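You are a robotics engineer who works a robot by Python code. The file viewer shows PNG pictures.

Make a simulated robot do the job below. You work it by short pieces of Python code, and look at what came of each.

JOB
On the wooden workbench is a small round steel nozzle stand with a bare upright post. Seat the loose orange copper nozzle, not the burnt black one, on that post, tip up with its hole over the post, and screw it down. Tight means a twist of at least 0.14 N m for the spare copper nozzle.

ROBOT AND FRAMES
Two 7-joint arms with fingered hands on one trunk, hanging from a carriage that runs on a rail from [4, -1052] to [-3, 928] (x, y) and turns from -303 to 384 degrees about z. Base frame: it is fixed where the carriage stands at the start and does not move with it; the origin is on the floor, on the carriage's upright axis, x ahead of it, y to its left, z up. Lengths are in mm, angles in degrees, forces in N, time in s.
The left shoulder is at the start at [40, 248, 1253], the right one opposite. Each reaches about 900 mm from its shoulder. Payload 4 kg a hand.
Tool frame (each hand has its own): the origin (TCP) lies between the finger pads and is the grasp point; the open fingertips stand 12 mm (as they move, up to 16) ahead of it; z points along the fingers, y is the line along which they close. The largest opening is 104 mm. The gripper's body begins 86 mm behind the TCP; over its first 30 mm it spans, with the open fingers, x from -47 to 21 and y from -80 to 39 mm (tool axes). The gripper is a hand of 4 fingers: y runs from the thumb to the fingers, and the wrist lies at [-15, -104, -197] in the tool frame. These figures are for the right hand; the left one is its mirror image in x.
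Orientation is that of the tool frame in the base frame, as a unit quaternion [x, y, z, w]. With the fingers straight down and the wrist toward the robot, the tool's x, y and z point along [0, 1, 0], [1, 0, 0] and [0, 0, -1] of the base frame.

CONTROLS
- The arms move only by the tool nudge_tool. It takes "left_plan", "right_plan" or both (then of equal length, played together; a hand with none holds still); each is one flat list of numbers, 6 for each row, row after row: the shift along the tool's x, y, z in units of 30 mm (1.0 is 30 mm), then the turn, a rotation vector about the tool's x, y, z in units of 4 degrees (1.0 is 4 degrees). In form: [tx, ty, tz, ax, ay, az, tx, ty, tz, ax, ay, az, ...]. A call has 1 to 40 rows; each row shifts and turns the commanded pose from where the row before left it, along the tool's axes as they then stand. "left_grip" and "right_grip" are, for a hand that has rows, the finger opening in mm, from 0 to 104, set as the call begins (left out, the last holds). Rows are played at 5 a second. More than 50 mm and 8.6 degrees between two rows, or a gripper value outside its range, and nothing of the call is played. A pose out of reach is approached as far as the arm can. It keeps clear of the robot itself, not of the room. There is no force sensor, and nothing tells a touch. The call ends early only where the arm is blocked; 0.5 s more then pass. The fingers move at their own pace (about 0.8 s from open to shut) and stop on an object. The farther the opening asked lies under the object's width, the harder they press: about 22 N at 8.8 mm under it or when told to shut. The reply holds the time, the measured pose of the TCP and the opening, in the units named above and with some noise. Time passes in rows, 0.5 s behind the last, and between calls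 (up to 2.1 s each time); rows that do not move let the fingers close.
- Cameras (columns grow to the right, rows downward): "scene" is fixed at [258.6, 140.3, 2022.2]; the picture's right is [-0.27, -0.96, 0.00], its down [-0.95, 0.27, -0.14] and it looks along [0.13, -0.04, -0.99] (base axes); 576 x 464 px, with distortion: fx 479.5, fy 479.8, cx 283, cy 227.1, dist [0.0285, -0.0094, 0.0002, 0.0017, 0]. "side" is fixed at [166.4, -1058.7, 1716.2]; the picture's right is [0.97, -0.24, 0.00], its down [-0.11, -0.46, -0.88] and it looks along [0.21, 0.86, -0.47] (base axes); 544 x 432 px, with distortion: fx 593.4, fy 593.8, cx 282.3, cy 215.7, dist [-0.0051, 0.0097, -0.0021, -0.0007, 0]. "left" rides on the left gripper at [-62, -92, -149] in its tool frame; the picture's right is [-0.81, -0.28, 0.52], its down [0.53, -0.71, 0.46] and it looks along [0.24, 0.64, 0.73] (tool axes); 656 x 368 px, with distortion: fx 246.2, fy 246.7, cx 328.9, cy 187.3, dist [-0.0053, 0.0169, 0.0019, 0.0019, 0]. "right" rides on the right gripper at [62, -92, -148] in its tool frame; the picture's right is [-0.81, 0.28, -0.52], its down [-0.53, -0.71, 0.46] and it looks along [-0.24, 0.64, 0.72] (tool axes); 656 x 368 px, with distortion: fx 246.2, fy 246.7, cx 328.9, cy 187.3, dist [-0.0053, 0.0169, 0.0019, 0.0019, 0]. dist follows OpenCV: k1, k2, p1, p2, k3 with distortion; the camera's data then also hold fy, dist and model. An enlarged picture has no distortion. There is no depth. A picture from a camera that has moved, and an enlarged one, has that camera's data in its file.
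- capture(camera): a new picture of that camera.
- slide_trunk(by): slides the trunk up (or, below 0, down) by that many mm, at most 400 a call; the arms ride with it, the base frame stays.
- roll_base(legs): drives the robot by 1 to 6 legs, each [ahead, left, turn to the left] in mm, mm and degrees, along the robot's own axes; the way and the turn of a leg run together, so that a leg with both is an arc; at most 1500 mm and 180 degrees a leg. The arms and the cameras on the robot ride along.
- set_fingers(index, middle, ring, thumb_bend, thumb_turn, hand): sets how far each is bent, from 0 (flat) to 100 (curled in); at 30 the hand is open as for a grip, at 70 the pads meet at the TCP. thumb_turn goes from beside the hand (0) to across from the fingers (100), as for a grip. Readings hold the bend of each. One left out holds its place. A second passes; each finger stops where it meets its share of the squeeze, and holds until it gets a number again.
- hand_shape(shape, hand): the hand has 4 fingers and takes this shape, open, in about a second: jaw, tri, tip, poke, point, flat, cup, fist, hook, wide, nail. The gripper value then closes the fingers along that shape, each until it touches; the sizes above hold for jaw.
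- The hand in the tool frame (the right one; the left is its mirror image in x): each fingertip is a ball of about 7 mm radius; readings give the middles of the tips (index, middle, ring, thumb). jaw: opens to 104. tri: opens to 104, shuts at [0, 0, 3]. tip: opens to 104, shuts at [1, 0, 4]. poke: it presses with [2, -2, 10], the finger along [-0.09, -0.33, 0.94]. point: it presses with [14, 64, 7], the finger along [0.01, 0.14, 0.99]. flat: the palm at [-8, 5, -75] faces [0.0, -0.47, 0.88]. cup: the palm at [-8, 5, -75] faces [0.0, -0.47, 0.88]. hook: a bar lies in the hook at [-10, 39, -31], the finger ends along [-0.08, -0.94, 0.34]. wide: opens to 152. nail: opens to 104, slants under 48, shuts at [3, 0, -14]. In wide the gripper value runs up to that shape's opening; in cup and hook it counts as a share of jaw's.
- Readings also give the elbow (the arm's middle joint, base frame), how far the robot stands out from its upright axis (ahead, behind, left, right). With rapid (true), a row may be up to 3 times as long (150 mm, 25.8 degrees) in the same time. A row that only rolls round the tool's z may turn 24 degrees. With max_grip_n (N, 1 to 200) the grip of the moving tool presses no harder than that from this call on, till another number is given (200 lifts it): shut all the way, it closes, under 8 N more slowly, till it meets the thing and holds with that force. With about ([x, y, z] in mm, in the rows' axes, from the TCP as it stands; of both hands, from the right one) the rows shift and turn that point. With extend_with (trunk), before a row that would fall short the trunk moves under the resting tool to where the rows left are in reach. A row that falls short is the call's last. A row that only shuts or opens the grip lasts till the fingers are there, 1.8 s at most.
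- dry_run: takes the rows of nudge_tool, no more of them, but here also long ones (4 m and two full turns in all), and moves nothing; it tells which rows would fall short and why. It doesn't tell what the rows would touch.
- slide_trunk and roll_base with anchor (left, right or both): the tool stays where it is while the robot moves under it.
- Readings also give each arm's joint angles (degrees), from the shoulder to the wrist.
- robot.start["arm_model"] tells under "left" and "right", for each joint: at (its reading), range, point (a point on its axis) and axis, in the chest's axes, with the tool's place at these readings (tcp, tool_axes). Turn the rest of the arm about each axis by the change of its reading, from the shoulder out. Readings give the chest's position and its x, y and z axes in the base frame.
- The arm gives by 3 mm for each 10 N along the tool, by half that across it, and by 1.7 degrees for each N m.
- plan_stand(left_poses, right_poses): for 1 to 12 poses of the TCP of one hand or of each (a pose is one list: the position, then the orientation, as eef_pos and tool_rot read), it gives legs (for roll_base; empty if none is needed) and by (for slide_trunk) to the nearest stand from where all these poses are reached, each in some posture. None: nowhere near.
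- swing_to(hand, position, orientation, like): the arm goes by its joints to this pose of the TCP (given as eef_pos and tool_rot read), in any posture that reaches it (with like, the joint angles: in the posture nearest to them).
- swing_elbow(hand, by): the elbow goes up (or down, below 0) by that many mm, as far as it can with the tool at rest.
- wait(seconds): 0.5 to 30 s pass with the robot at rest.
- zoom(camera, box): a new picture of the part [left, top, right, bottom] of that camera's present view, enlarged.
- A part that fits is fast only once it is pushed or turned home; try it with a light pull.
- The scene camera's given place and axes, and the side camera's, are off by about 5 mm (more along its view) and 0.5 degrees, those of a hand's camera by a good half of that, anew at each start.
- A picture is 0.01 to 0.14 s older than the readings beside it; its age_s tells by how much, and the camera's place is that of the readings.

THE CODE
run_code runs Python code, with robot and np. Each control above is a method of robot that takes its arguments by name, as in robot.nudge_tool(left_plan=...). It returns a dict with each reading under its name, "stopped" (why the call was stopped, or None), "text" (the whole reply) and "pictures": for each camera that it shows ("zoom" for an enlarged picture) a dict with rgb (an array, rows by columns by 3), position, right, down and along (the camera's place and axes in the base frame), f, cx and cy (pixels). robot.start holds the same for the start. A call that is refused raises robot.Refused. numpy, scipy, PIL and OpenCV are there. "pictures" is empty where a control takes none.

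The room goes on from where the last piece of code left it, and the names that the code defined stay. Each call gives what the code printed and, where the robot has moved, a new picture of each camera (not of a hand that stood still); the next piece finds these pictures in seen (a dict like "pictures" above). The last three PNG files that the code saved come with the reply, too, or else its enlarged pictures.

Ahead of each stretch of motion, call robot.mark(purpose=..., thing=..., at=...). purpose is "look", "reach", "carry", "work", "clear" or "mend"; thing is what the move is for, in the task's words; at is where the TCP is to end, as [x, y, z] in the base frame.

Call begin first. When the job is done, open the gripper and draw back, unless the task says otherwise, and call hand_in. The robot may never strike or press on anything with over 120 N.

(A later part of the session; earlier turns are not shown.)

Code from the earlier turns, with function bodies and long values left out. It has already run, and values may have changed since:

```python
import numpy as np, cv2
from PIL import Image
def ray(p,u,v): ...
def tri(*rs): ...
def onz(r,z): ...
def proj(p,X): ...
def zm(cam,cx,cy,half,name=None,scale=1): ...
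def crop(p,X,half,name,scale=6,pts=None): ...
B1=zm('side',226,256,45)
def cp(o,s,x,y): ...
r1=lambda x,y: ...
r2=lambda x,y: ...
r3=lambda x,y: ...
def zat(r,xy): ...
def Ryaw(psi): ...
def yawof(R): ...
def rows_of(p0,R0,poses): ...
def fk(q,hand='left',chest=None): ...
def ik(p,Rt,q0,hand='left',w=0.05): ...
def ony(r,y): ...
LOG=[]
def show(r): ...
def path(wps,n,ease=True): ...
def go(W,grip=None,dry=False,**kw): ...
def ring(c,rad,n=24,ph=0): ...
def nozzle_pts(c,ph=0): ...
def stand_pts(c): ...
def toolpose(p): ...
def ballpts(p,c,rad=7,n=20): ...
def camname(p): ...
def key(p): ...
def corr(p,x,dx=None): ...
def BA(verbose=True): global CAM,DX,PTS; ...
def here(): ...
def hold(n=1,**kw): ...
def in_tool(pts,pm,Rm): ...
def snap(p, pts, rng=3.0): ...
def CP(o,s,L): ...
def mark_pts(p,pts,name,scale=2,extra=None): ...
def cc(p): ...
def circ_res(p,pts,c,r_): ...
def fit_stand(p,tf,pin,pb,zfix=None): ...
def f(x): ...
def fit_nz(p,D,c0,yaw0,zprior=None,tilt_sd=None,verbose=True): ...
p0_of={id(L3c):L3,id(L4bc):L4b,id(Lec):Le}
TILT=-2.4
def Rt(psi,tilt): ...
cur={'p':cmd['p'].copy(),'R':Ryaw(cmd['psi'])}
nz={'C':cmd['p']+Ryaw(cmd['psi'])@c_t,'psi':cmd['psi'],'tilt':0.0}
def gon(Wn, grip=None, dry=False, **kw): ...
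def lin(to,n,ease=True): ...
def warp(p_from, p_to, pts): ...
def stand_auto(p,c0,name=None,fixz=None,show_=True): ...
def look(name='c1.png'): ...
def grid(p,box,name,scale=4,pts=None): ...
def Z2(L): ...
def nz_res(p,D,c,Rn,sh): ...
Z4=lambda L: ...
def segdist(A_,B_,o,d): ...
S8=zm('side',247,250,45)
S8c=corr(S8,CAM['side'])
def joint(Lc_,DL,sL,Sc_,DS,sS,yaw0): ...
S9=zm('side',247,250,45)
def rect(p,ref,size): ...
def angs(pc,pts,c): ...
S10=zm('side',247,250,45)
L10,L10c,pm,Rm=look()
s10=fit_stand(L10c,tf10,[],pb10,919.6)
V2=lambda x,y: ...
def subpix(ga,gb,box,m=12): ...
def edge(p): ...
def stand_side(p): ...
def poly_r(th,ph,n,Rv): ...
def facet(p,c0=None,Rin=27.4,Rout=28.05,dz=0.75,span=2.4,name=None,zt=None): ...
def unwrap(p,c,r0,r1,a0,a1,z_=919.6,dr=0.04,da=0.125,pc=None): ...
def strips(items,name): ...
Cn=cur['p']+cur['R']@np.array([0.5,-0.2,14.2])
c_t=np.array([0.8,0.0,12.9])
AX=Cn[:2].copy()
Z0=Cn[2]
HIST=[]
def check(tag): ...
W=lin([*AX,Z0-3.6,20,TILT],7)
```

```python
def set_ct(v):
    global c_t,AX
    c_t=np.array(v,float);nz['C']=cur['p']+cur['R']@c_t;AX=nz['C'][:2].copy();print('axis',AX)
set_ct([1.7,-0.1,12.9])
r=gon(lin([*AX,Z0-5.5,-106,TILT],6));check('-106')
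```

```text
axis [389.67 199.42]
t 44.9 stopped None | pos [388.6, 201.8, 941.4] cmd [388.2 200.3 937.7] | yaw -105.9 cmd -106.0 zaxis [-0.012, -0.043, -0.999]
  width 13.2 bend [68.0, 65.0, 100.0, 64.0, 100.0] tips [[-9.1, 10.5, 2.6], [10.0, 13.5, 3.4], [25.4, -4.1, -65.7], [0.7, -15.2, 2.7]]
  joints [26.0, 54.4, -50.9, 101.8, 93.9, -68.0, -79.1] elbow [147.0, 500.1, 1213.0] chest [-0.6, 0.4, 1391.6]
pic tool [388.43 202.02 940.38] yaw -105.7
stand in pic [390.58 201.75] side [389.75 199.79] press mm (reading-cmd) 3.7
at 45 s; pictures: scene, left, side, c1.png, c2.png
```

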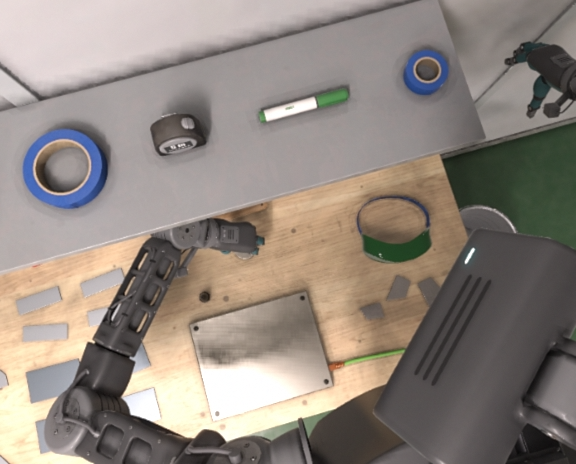

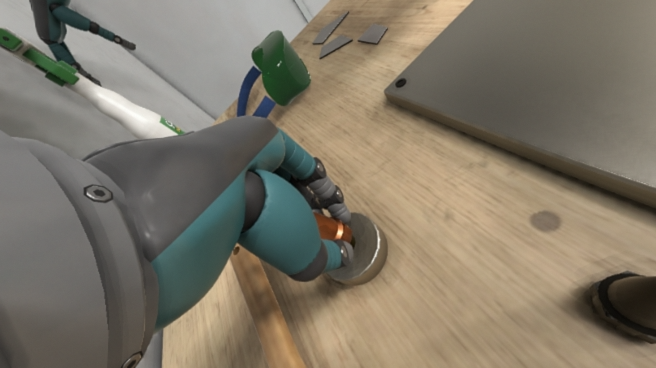

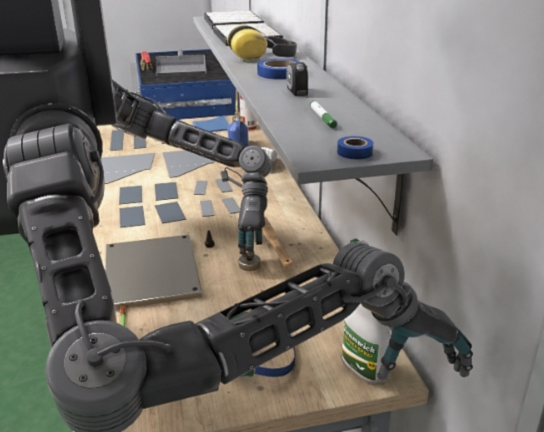

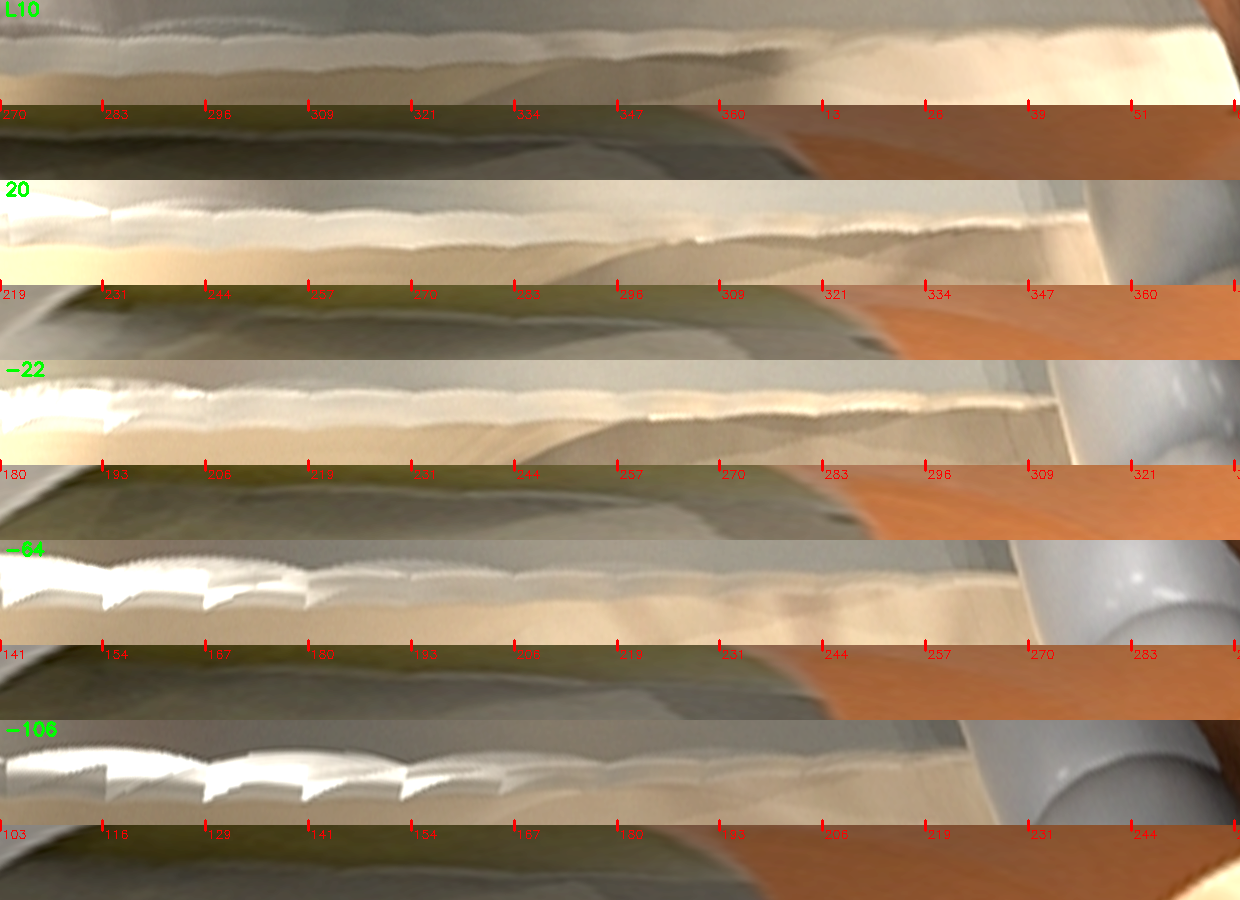

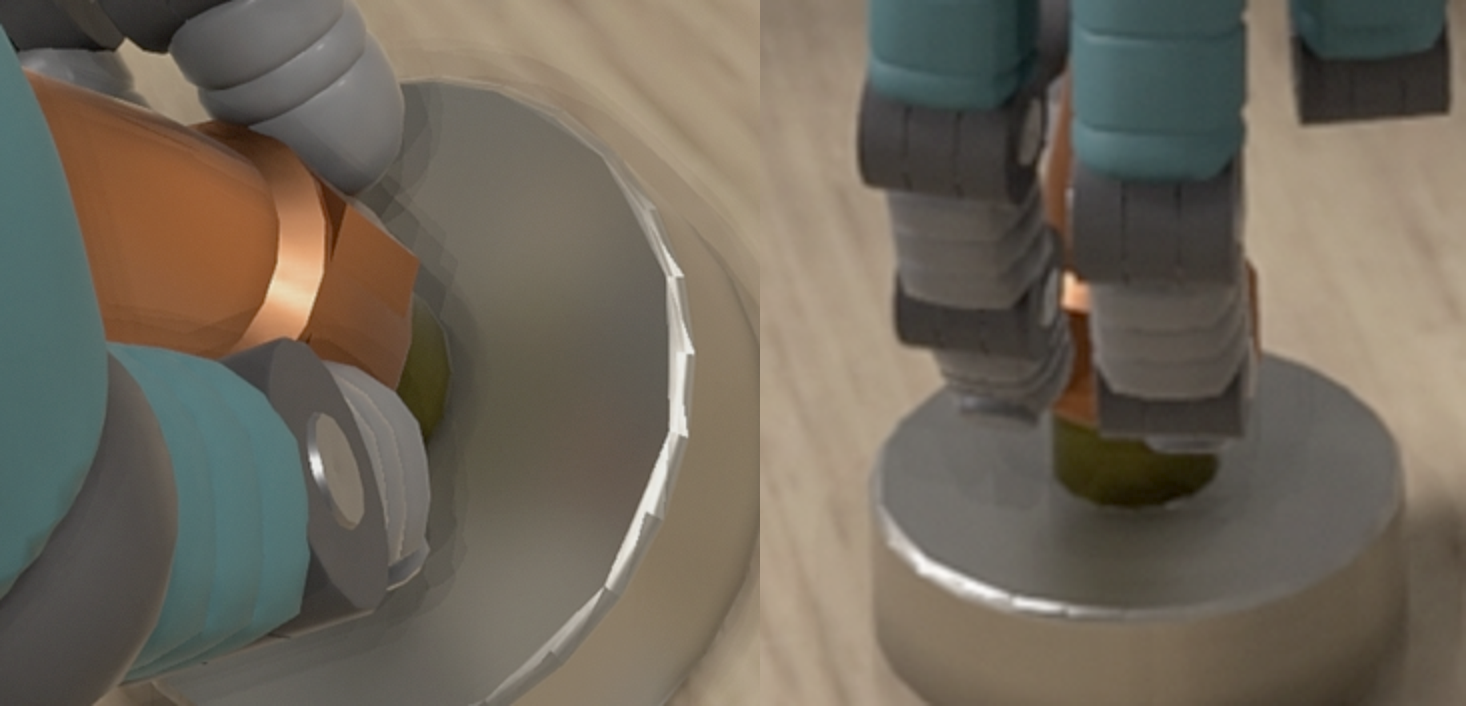

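```python
set_ct([2.1,-0.1,12.9])
r=gon(lin([*AX,Z0-5.9,-148,TILT],6));check('-148')
```

```text
axis [390.05 199.31]
t 46.5 stopped None | pos [390.9, 203.0, 941.0] cmd [389.3 201.3 937.3] | yaw -148.1 cmd -148.0 zaxis [-0.036, -0.024, -0.999]
  width 13.3 bend [69.0, 64.0, 100.0, 64.0, 100.0] tips [[-9.1, 10.5, 2.6], [7.2, 14.9, 4.2], [25.4, -4.1, -65.7], [1.8, -15.2, 3.0]]
  joints [39.0, 43.2, -60.3, 90.0, 92.2, -94.4, -109.7] elbow [212.1, 452.1, 1203.7] chest [-0.5, 0.4, 1391.7]
pic tool [391.69 204.35 941.81] yaw -147.9
stand in pic [392.17 201.37] side [389.74 199.77] press mm (reading-cmd) 3.7
at 46 s; pictures: scene, left, side, c1.png, c2.png
```

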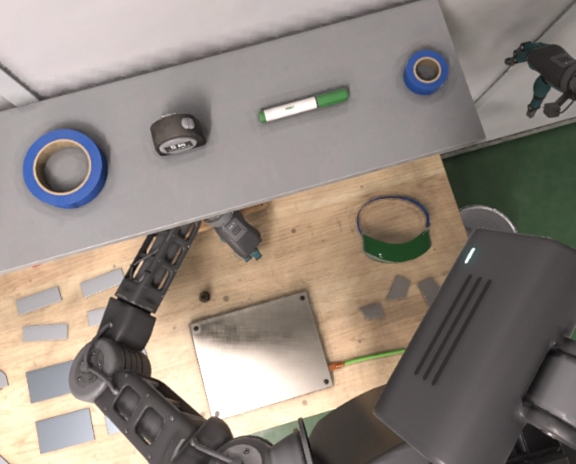

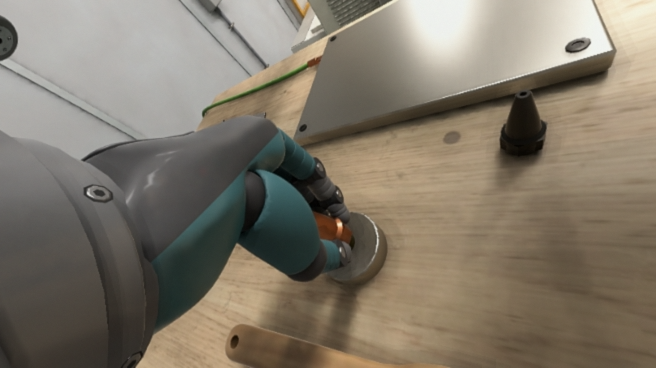

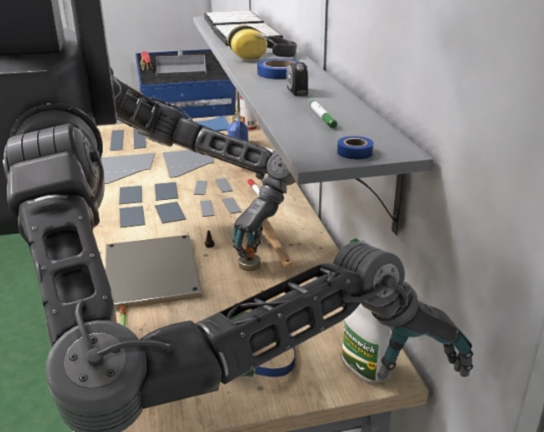

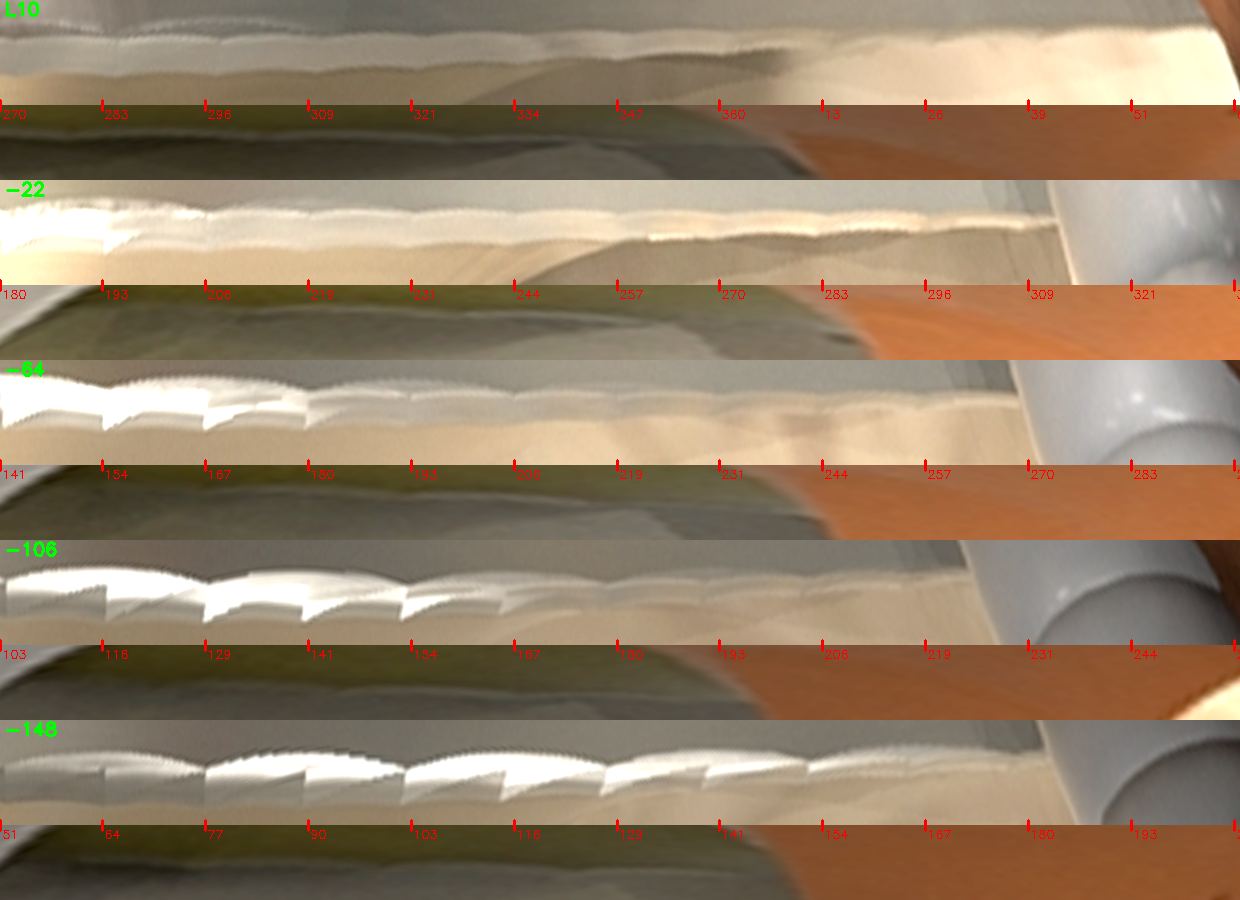

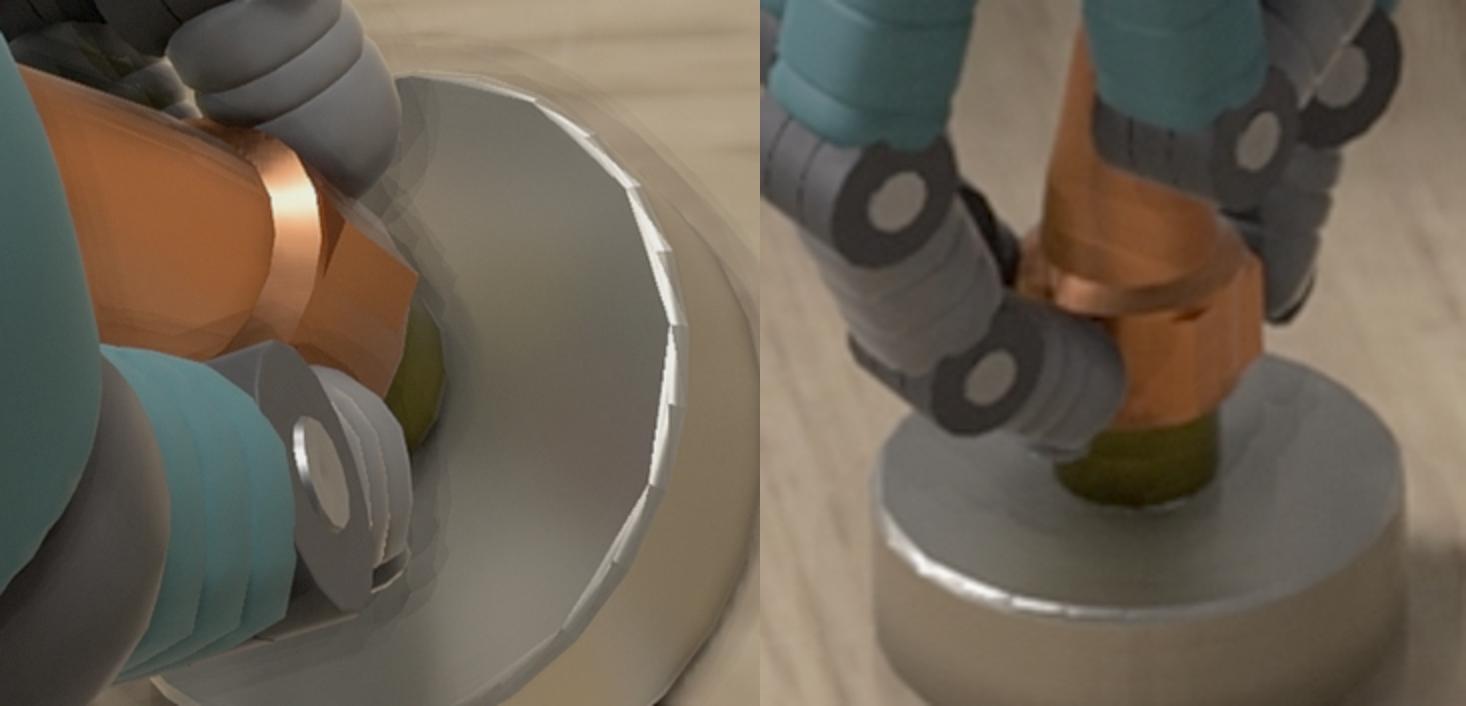

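```python
set_ct([2.6,-0.1,12.9])
r=gon(lin([*AX,Z0-6.3,-190,TILT],6));check('-190')
```

```text
axis [390.32 198.89]
t 48.1 stopped None | pos [393.6, 203.5, 941.2] cmd [391.2 201.4 936.9] | yaw 170.0 cmd -190.0 zaxis [-0.045, 0.004, -0.999]
  width 13.7 bend [68.0, 64.0, 100.0, 64.0, 100.0] tips [[-9.1, 10.5, 2.6], [8.9, 15.6, 3.7], [25.4, -4.1, -65.7], [1.4, -14.2, 2.5]]
  joints [54.0, 36.2, -80.9, 86.3, 87.9, -105.8, -138.5] elbow [268.3, 417.7, 1235.8] chest [0.7, -0.5, 1394.0]
pic tool [393.83 205.02 942.22] yaw 170.1
stand in pic [391.81 201.88] side [389.7  199.76] press mm (reading-cmd) 4.3
at 48 s; pictures: scene, left, side, c1.png, c2.png
```

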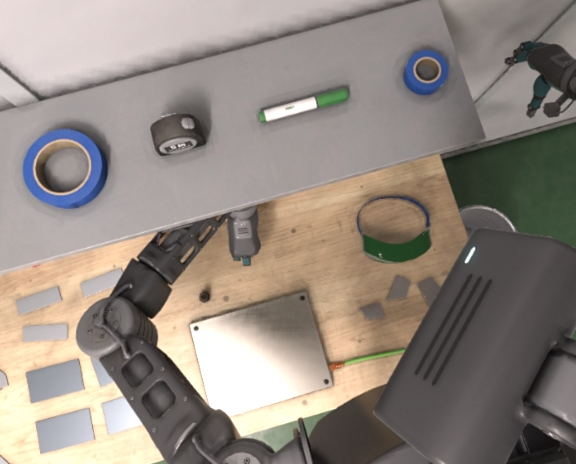

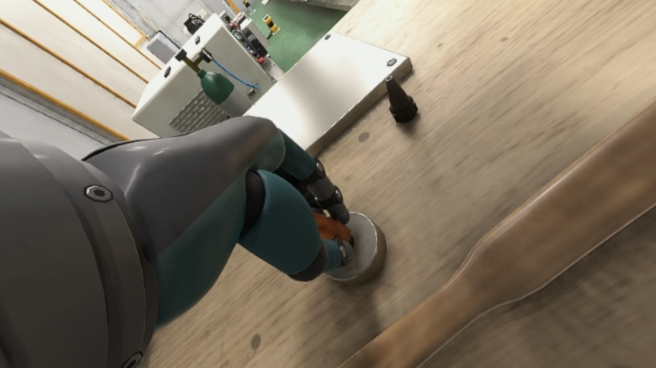

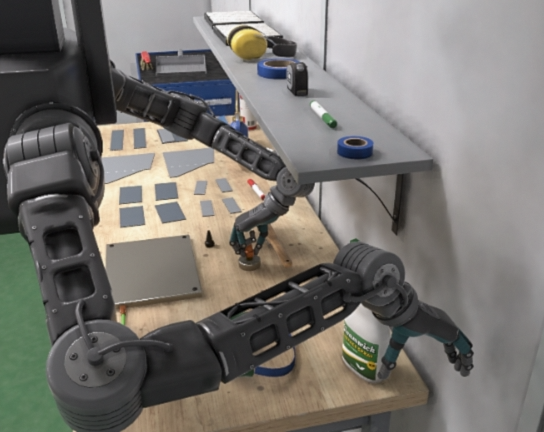

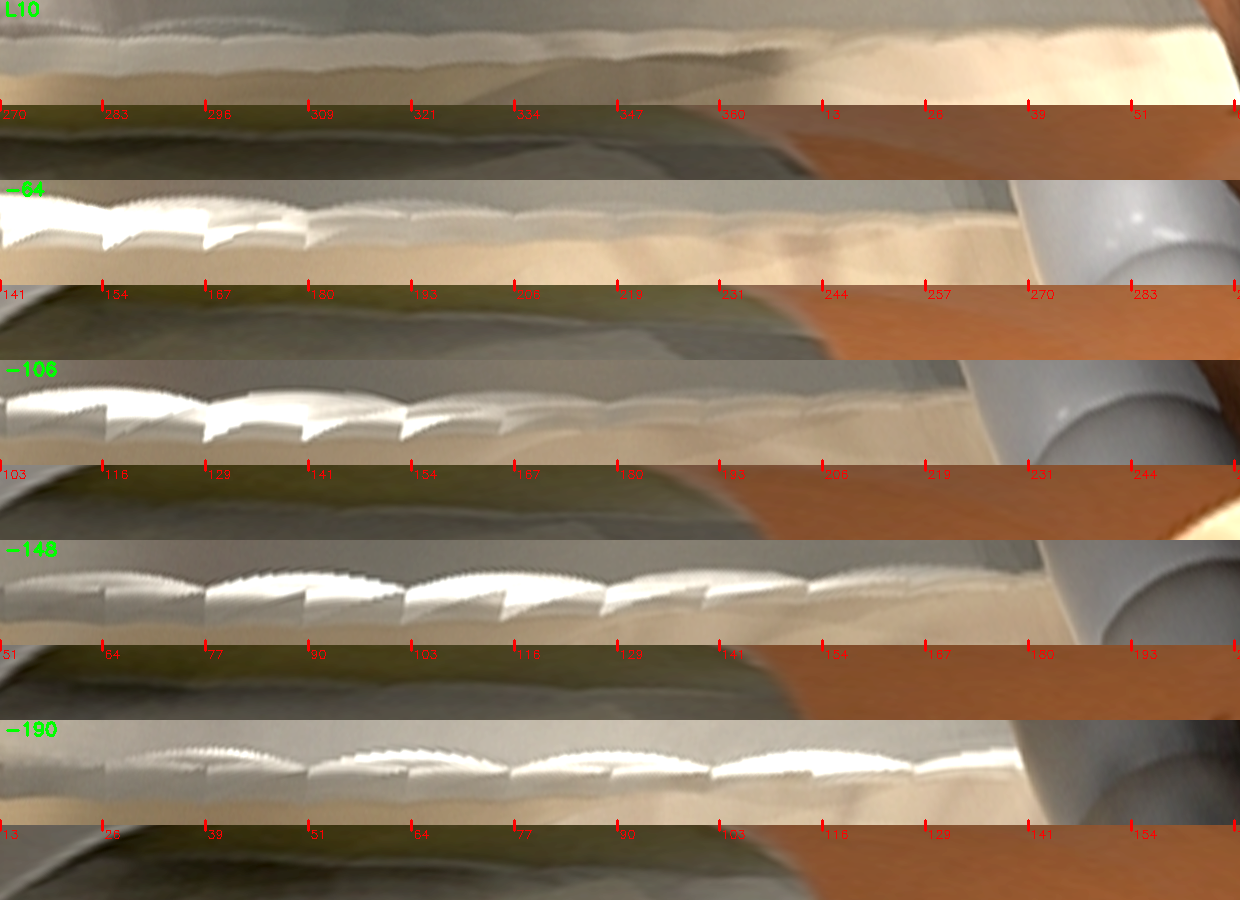

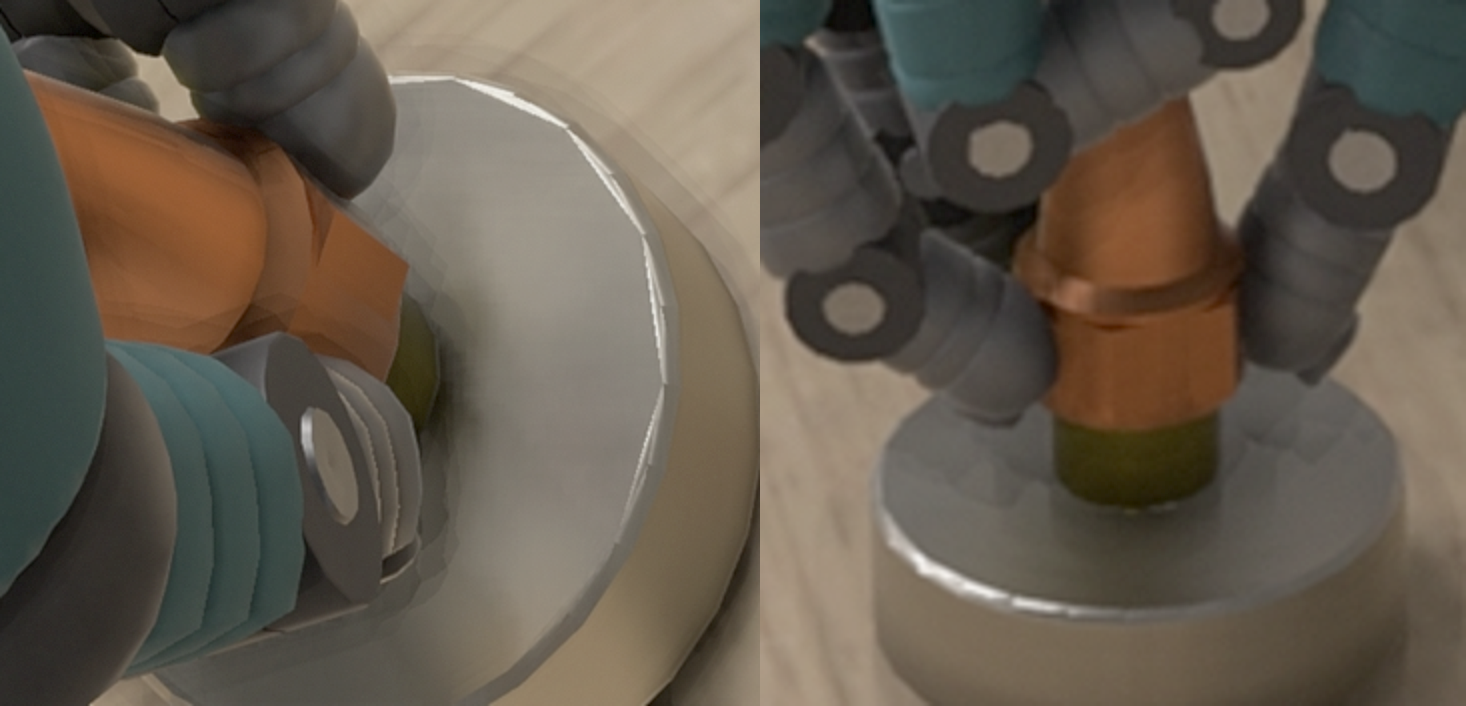

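```python
allS=[('B1',B1,None),('S8',S8,93),('S9',S9,226),('S10',S10,226)]+[(h[0],h[3],a_) for h,a_ in zip(HIST,(270,314,357,402,447,490))]
tiles=[]
for nm,p,a_ in allS:
    if nm in ('-64','-106'): continue
    d=subpix(edge(B1),edge(p),(208,275,356,312));u=proj(S8c,[388.03,203.09,919.6])[0]+d
    im=rect(p,S8,(544,435));k=6
    M=np.array([[k,0,-k*(u[0]-32)],[0,k,-k*(u[1]-72)]]);t=cv2.warpAffine(im,M,(64*k,92*k),flags=cv2.INTER_CUBIC);t=(255*(t/255.)**.6).astype(np.uint8)
    for y in range(0,92*k,30): cv2.line(t,(0,y),(14,y),(0,255,0),1)
    cv2.putText(t,'%s %s'%(nm,a_),(20,20),0,.7,(0,255,0),2);tiles.append(t)
    col=t[:,28*k:36*k].astype(float).mean(1);gr=np.linalg.norm(col[4:]-col[:-4],axis=1)
    pk=[(i+2,round(gr[i])) for i in range(3,len(gr)-3) if gr[i]==gr[i-3:i+4].max() and gr[i]>4]
    print(nm,a_,pk)
Image.fromarray(np.vstack([np.hstack(tiles[:4]),np.hstack(tiles[4:8])])).save('c1.png')
print('px per mm of height',6*(proj(S8c,[388,203,919.6])-proj(S8c,[388,203,920.6]))[0,1],'per mm toward camera',6*(proj(S8c,[388-.17,203-.985,925])-proj(S8c,[388,203,925]))[0,1])
```

```text
B1 None [(226, 11), (239, 68), (251, 10), (340, 9), (351, 30), (365, 32), (373, 7), (377, 7), (476, 5), (494, 15), (506, 9), (512, 12), (518, 11)]
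S8 93 [(121, 4), (148, 18), (157, 4), (181, 9), (187, 13), (193, 13), (205, 6), (211, 6), (307, 4), (331, 7), (337, 8), (343, 8), (352, 8), (365, 32), (376, 19), (385, 4), (400, 4), (439, 4), (478, 4), (490, 18), (517, 5), (522, 5), (529, 4)]
S9 226 [(33, 23), (135, 5), (150, 35), (162, 10), (180, 8), (190, 32), (204, 46), (213, 31), (363, 29), (372, 17), (450, 6), (486, 19), (498, 5), (507, 5), (512, 4)]
S10 226 [(150, 8), (195, 8), (204, 20), (213, 26), (366, 23), (375, 9), (402, 7), (426, 4), (435, 5), (448, 6), (461, 4), (478, 8), (489, 37), (505, 5), (511, 5), (525, 7)]
20 270 [(152, 16), (162, 6), (195, 4), (344, 6), (366, 15), (441, 4), (455, 4), (461, 4), (468, 4), (489, 21), (498, 12), (510, 6), (518, 4), (533, 4)]
-22 314 [(153, 18), (162, 7), (194, 9), (204, 4), (310, 4), (345, 4), (353, 4), (366, 22), (377, 5), (416, 4), (427, 5), (488, 13), (507, 6)]
-148 447 [(9, 6), (40, 5), (159, 24), (169, 7), (191, 7), (201, 19), (211, 6), (351, 7), (374, 15), (408, 5), (417, 7), (427, 5), (438, 5), (471, 5), (488, 25), (499, 4), (511, 5)]
-190 490 [(147, 5), (159, 33), (191, 8), (201, 25), (215, 16), (222, 13), (375, 17), (438, 5), (456, 4), (477, 7), (489, 23), (498, 9), (510, 5), (522, 4)]
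px per mm of height 12.217233817183 per mm toward camera 7.5734912225852895
at 48 s; pictures: c1.png
```

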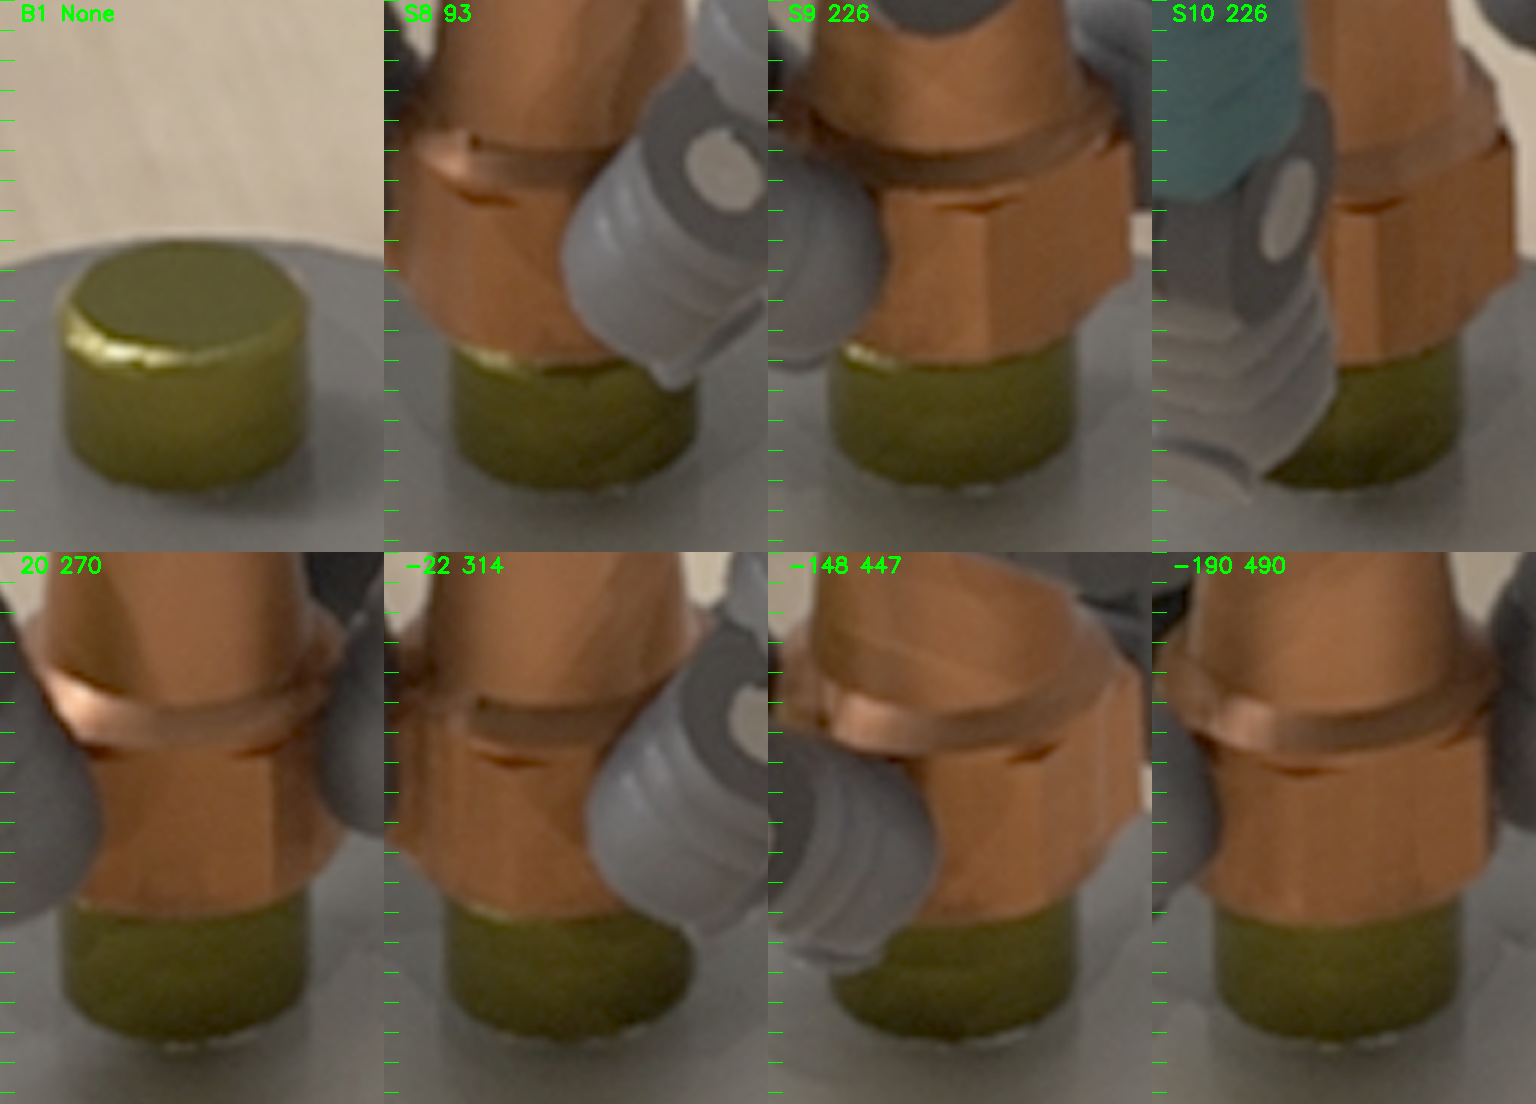

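```python
robot.mark(purpose='work',thing='orange copper nozzle',at=[390,198,942.5])
Z1=Z0-0.6
W=[[*AX,Z0-3.5,-190,TILT],[*AX,Z1,-190,TILT]]
n=33;v=np.minimum(np.minimum(np.arange(1,n+1),np.arange(n,0,-1))/4.0,1.0);s_=np.cumsum(v)/v.sum()
# end with the nozzle at tool x = 1.3 (the rows still count from x = 2.6)
AX3=np.array([389.8,198.85]);end=AX3+(Rt(55,TILT)@np.array([1.3,-0.1,0]))[:2]
for k in s_: W.append([*(AX+(end-AX)*k),Z1,-190+245*k,TILT])
W=np.array(W);print(np.abs(np.diff(W[:,3])).max())
r=gon(W,grip=38)
set_ct([1.3,0,12.9])
check('open55');L11=HIST[-1][1]
Image.fromarray((255*(L11['rgb']/255.)**.7).astype(np.uint8)).resize((1312,746),Image.BICUBIC).save('c3.png')
```

```text
8.166666666666686
t 55.5 stopped None | pos [392.3, 198.7, 942.2] cmd [390.6 197.7 942.6] | yaw 55.2 cmd 55.0 zaxis [0.023, 0.033, -0.999]
  width 38.1 bend [55.0, 55.0, 95.0, 55.0, 100.0] tips [[-8.8, 26.3, 3.8], [9.0, 26.8, 4.2], [24.8, -6.8, -55.4], [-0.2, -27.1, 3.4]]
  joints [5.3, 28.4, -45.1, 118.6, -15.7, -108.8, 96.6] elbow [88.7, 384.4, 1099.8] chest [-0.1, 1.1, 1393.2]
axis [389.8  198.85]
pic tool [392.71 198.16 945.49] yaw 55.3
stand in pic [392.74 200.27] side [389.81 199.78] press mm (reading-cmd) -0.4
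at 55 s; pictures: scene, left, side, c1.png, c2.png, c3.png
```

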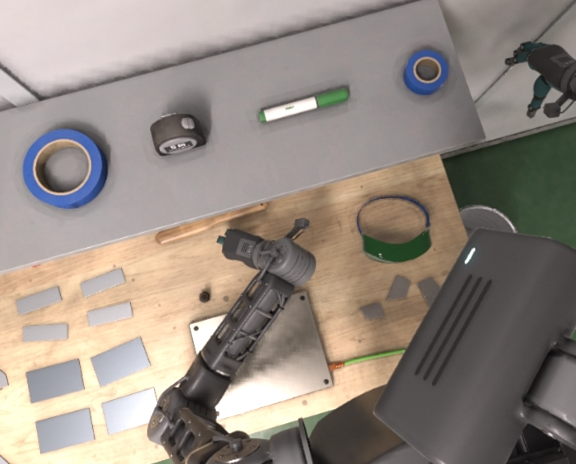

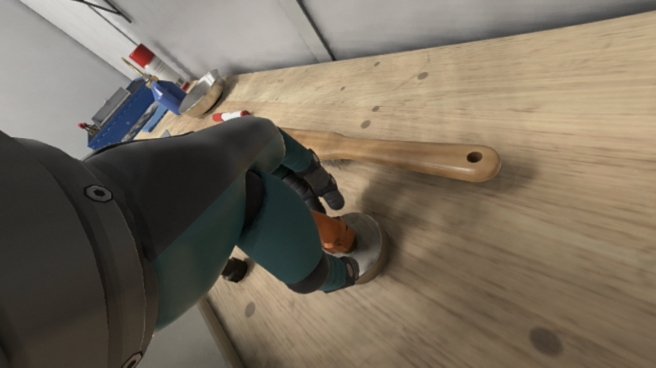

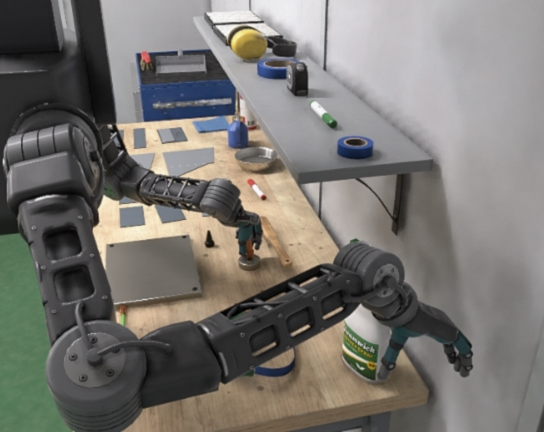

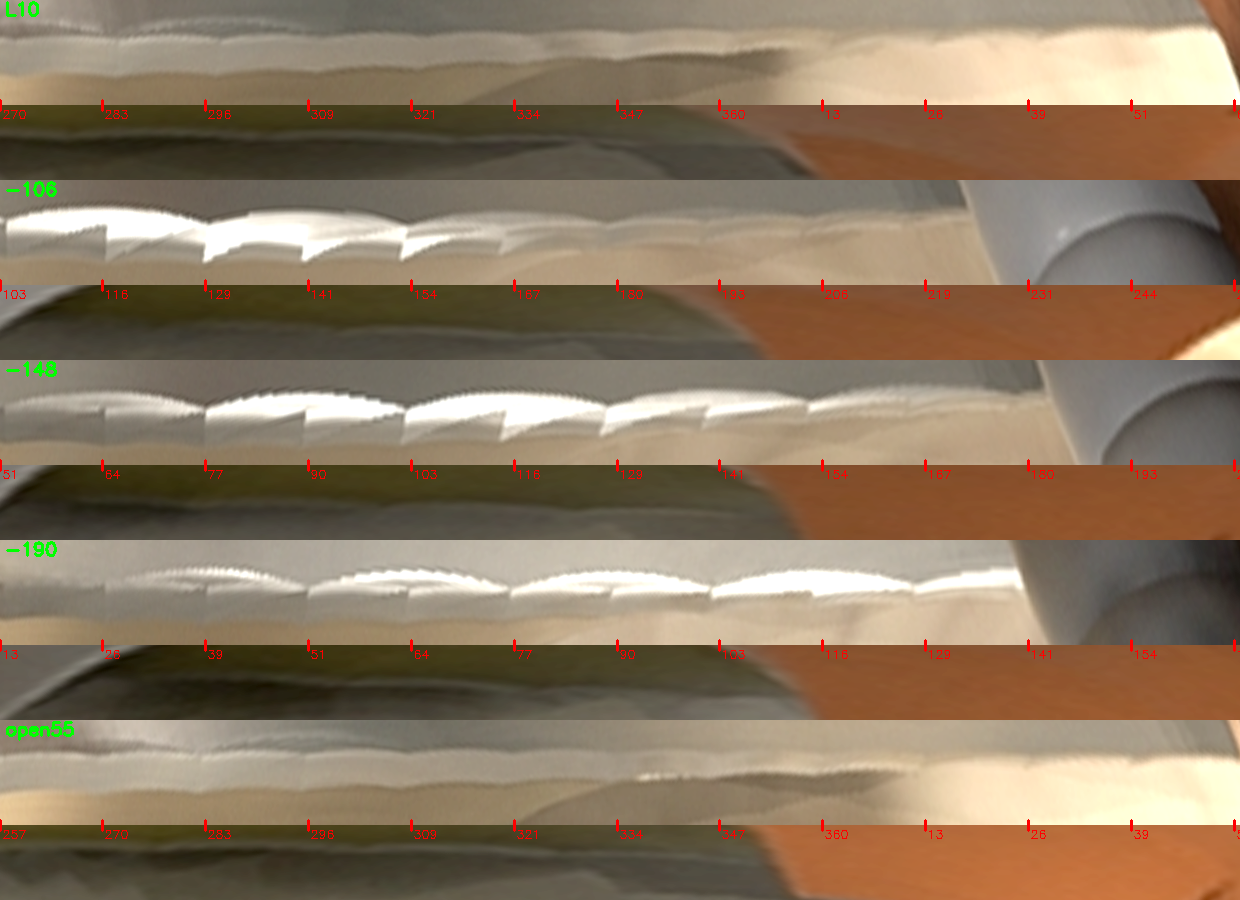

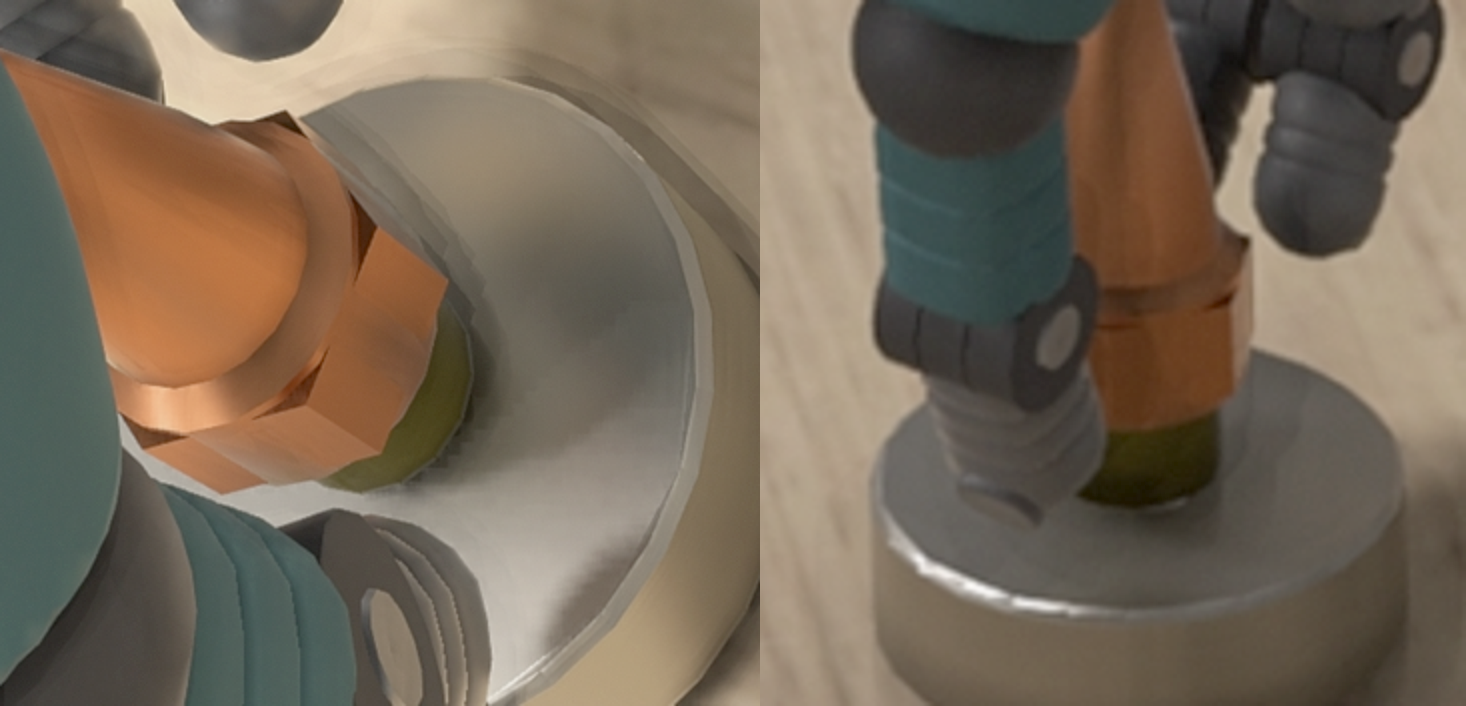

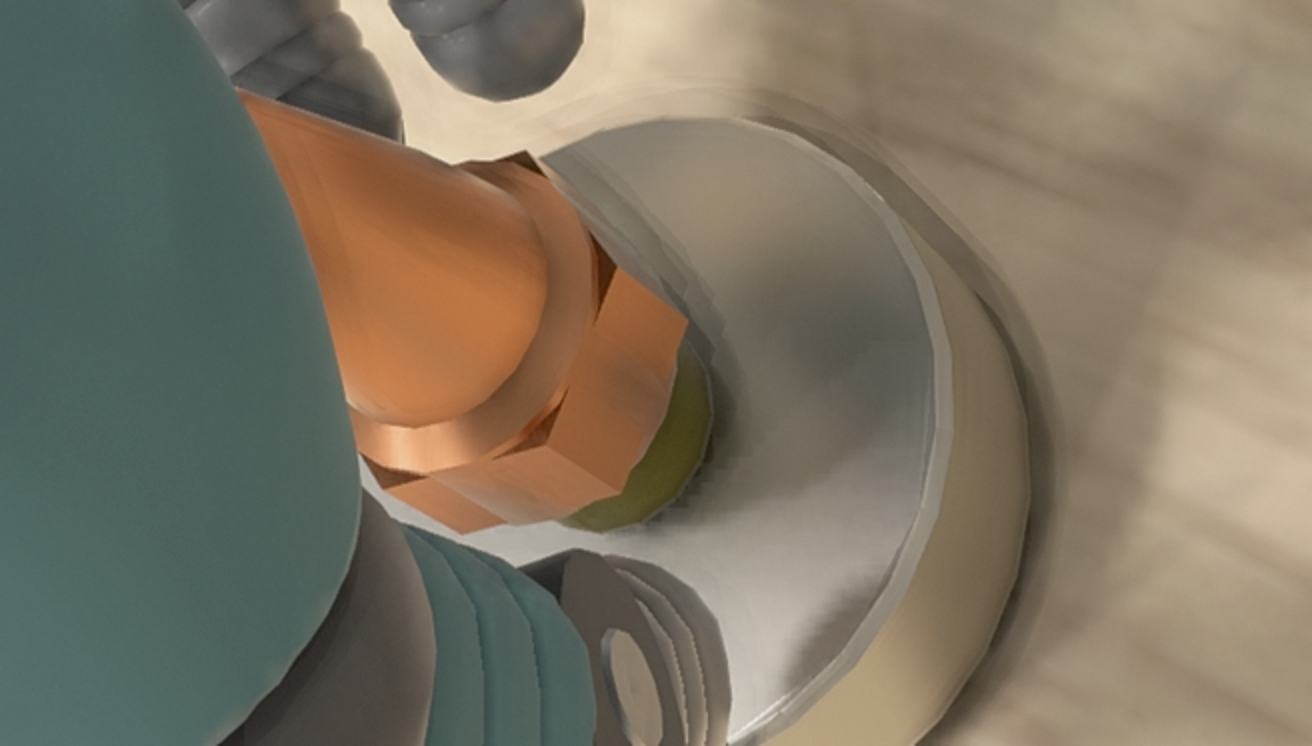

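```python
L11c=corr(L11,CAM['left']);p0_of[id(L11c)]=L11
D11={'v':{(120,1):V2(526,150),(60,1):V2(617,267),(60,0):V2(688,321),(0,1):V2(546,446),(0,0):V2(621,493),(300,1):V2(383,489),(300,0):V2(463,534)},
 'sil':np.vstack([snap(L11,Z2([(252,93),(320,117),(390,141),(445,161)]),2)]),
 'base':snap(L11,Z2([(535,228),(547,275),(540,325),(515,373),(475,408),(425,425),(385,424)]),1.5)}
x11,R11=fit_nz(L11c,D11,[392,200,932],-110)
pm,Rm=toolpose(L11);ct_now=Rm.T@(x11[:3]-pm);print(ct_now)
```

```text
c [392.48 199.4  933.36] tilt xy [-0.9   0.13] yaw -110.1 sd [0.09 0.44 0.6  0.49 0.26 0.36] rms 0.08 | tool: c [ 0.85  0.4  12.16] axis [0.55 3.11]
[ 0.85  0.4  12.16]
at 55 s; pictures: none, as the robot has not moved
```

```python
r=gon(np.array([[*AX,Z1,55,TILT]]*2),grip=0,max_grip_n=20)
W=lin([*AX,Z1-4.8,13,TILT],7);W[:,2]=Z1-4.8*np.minimum(1,np.arange(1,8)/2)
r=gon(W);check('13')
```

```text
t 57.4 stopped None | pos [392.3, 198.8, 941.9] cmd [390.6 197.7 942.6] | yaw 55.1 cmd 55.0 zaxis [0.023, 0.033, -0.999]
  width 12.1 bend [68.0, 64.0, 100.0, 64.0, 100.0] tips [[-11.1, 10.4, 3.3], [8.8, 15.5, 3.8], [24.7, -7.3, -62.5], [0.2, -15.3, 2.2]]
  joints [5.3, 28.4, -45.2, 118.5, -15.8, -108.7, 96.6] elbow [88.4, 384.6, 1098.8] chest [0.0, 1.0, 1393.2]
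t 59.2 stopped None | pos [390.6, 198.7, 940.0] cmd [389.6 197.5 937.8] | yaw 13.1 cmd 13.0 zaxis [0.044, 0.004, -0.999]
  width 11.8 bend [67.0, 66.0, 100.0, 63.0, 100.0] tips [[-8.2, 10.3, 3.7], [9.1, 12.9, 3.2], [24.9, -4.3, -66.6], [-1.9, -14.7, 3.7]]
  joints [5.2, 49.4, -49.8, 127.5, -4.3, -77.5, 76.9] elbow [79.1, 476.3, 1163.7] chest [0.1, 1.5, 1392.8]
pic tool [391.56 197.76 942.61] yaw 13.2
stand in pic [390.37 199.09] side [388.57 200.01] press mm (reading-cmd) 2.2
at 59 s; pictures: scene, left, side, c1.png, c2.png
```

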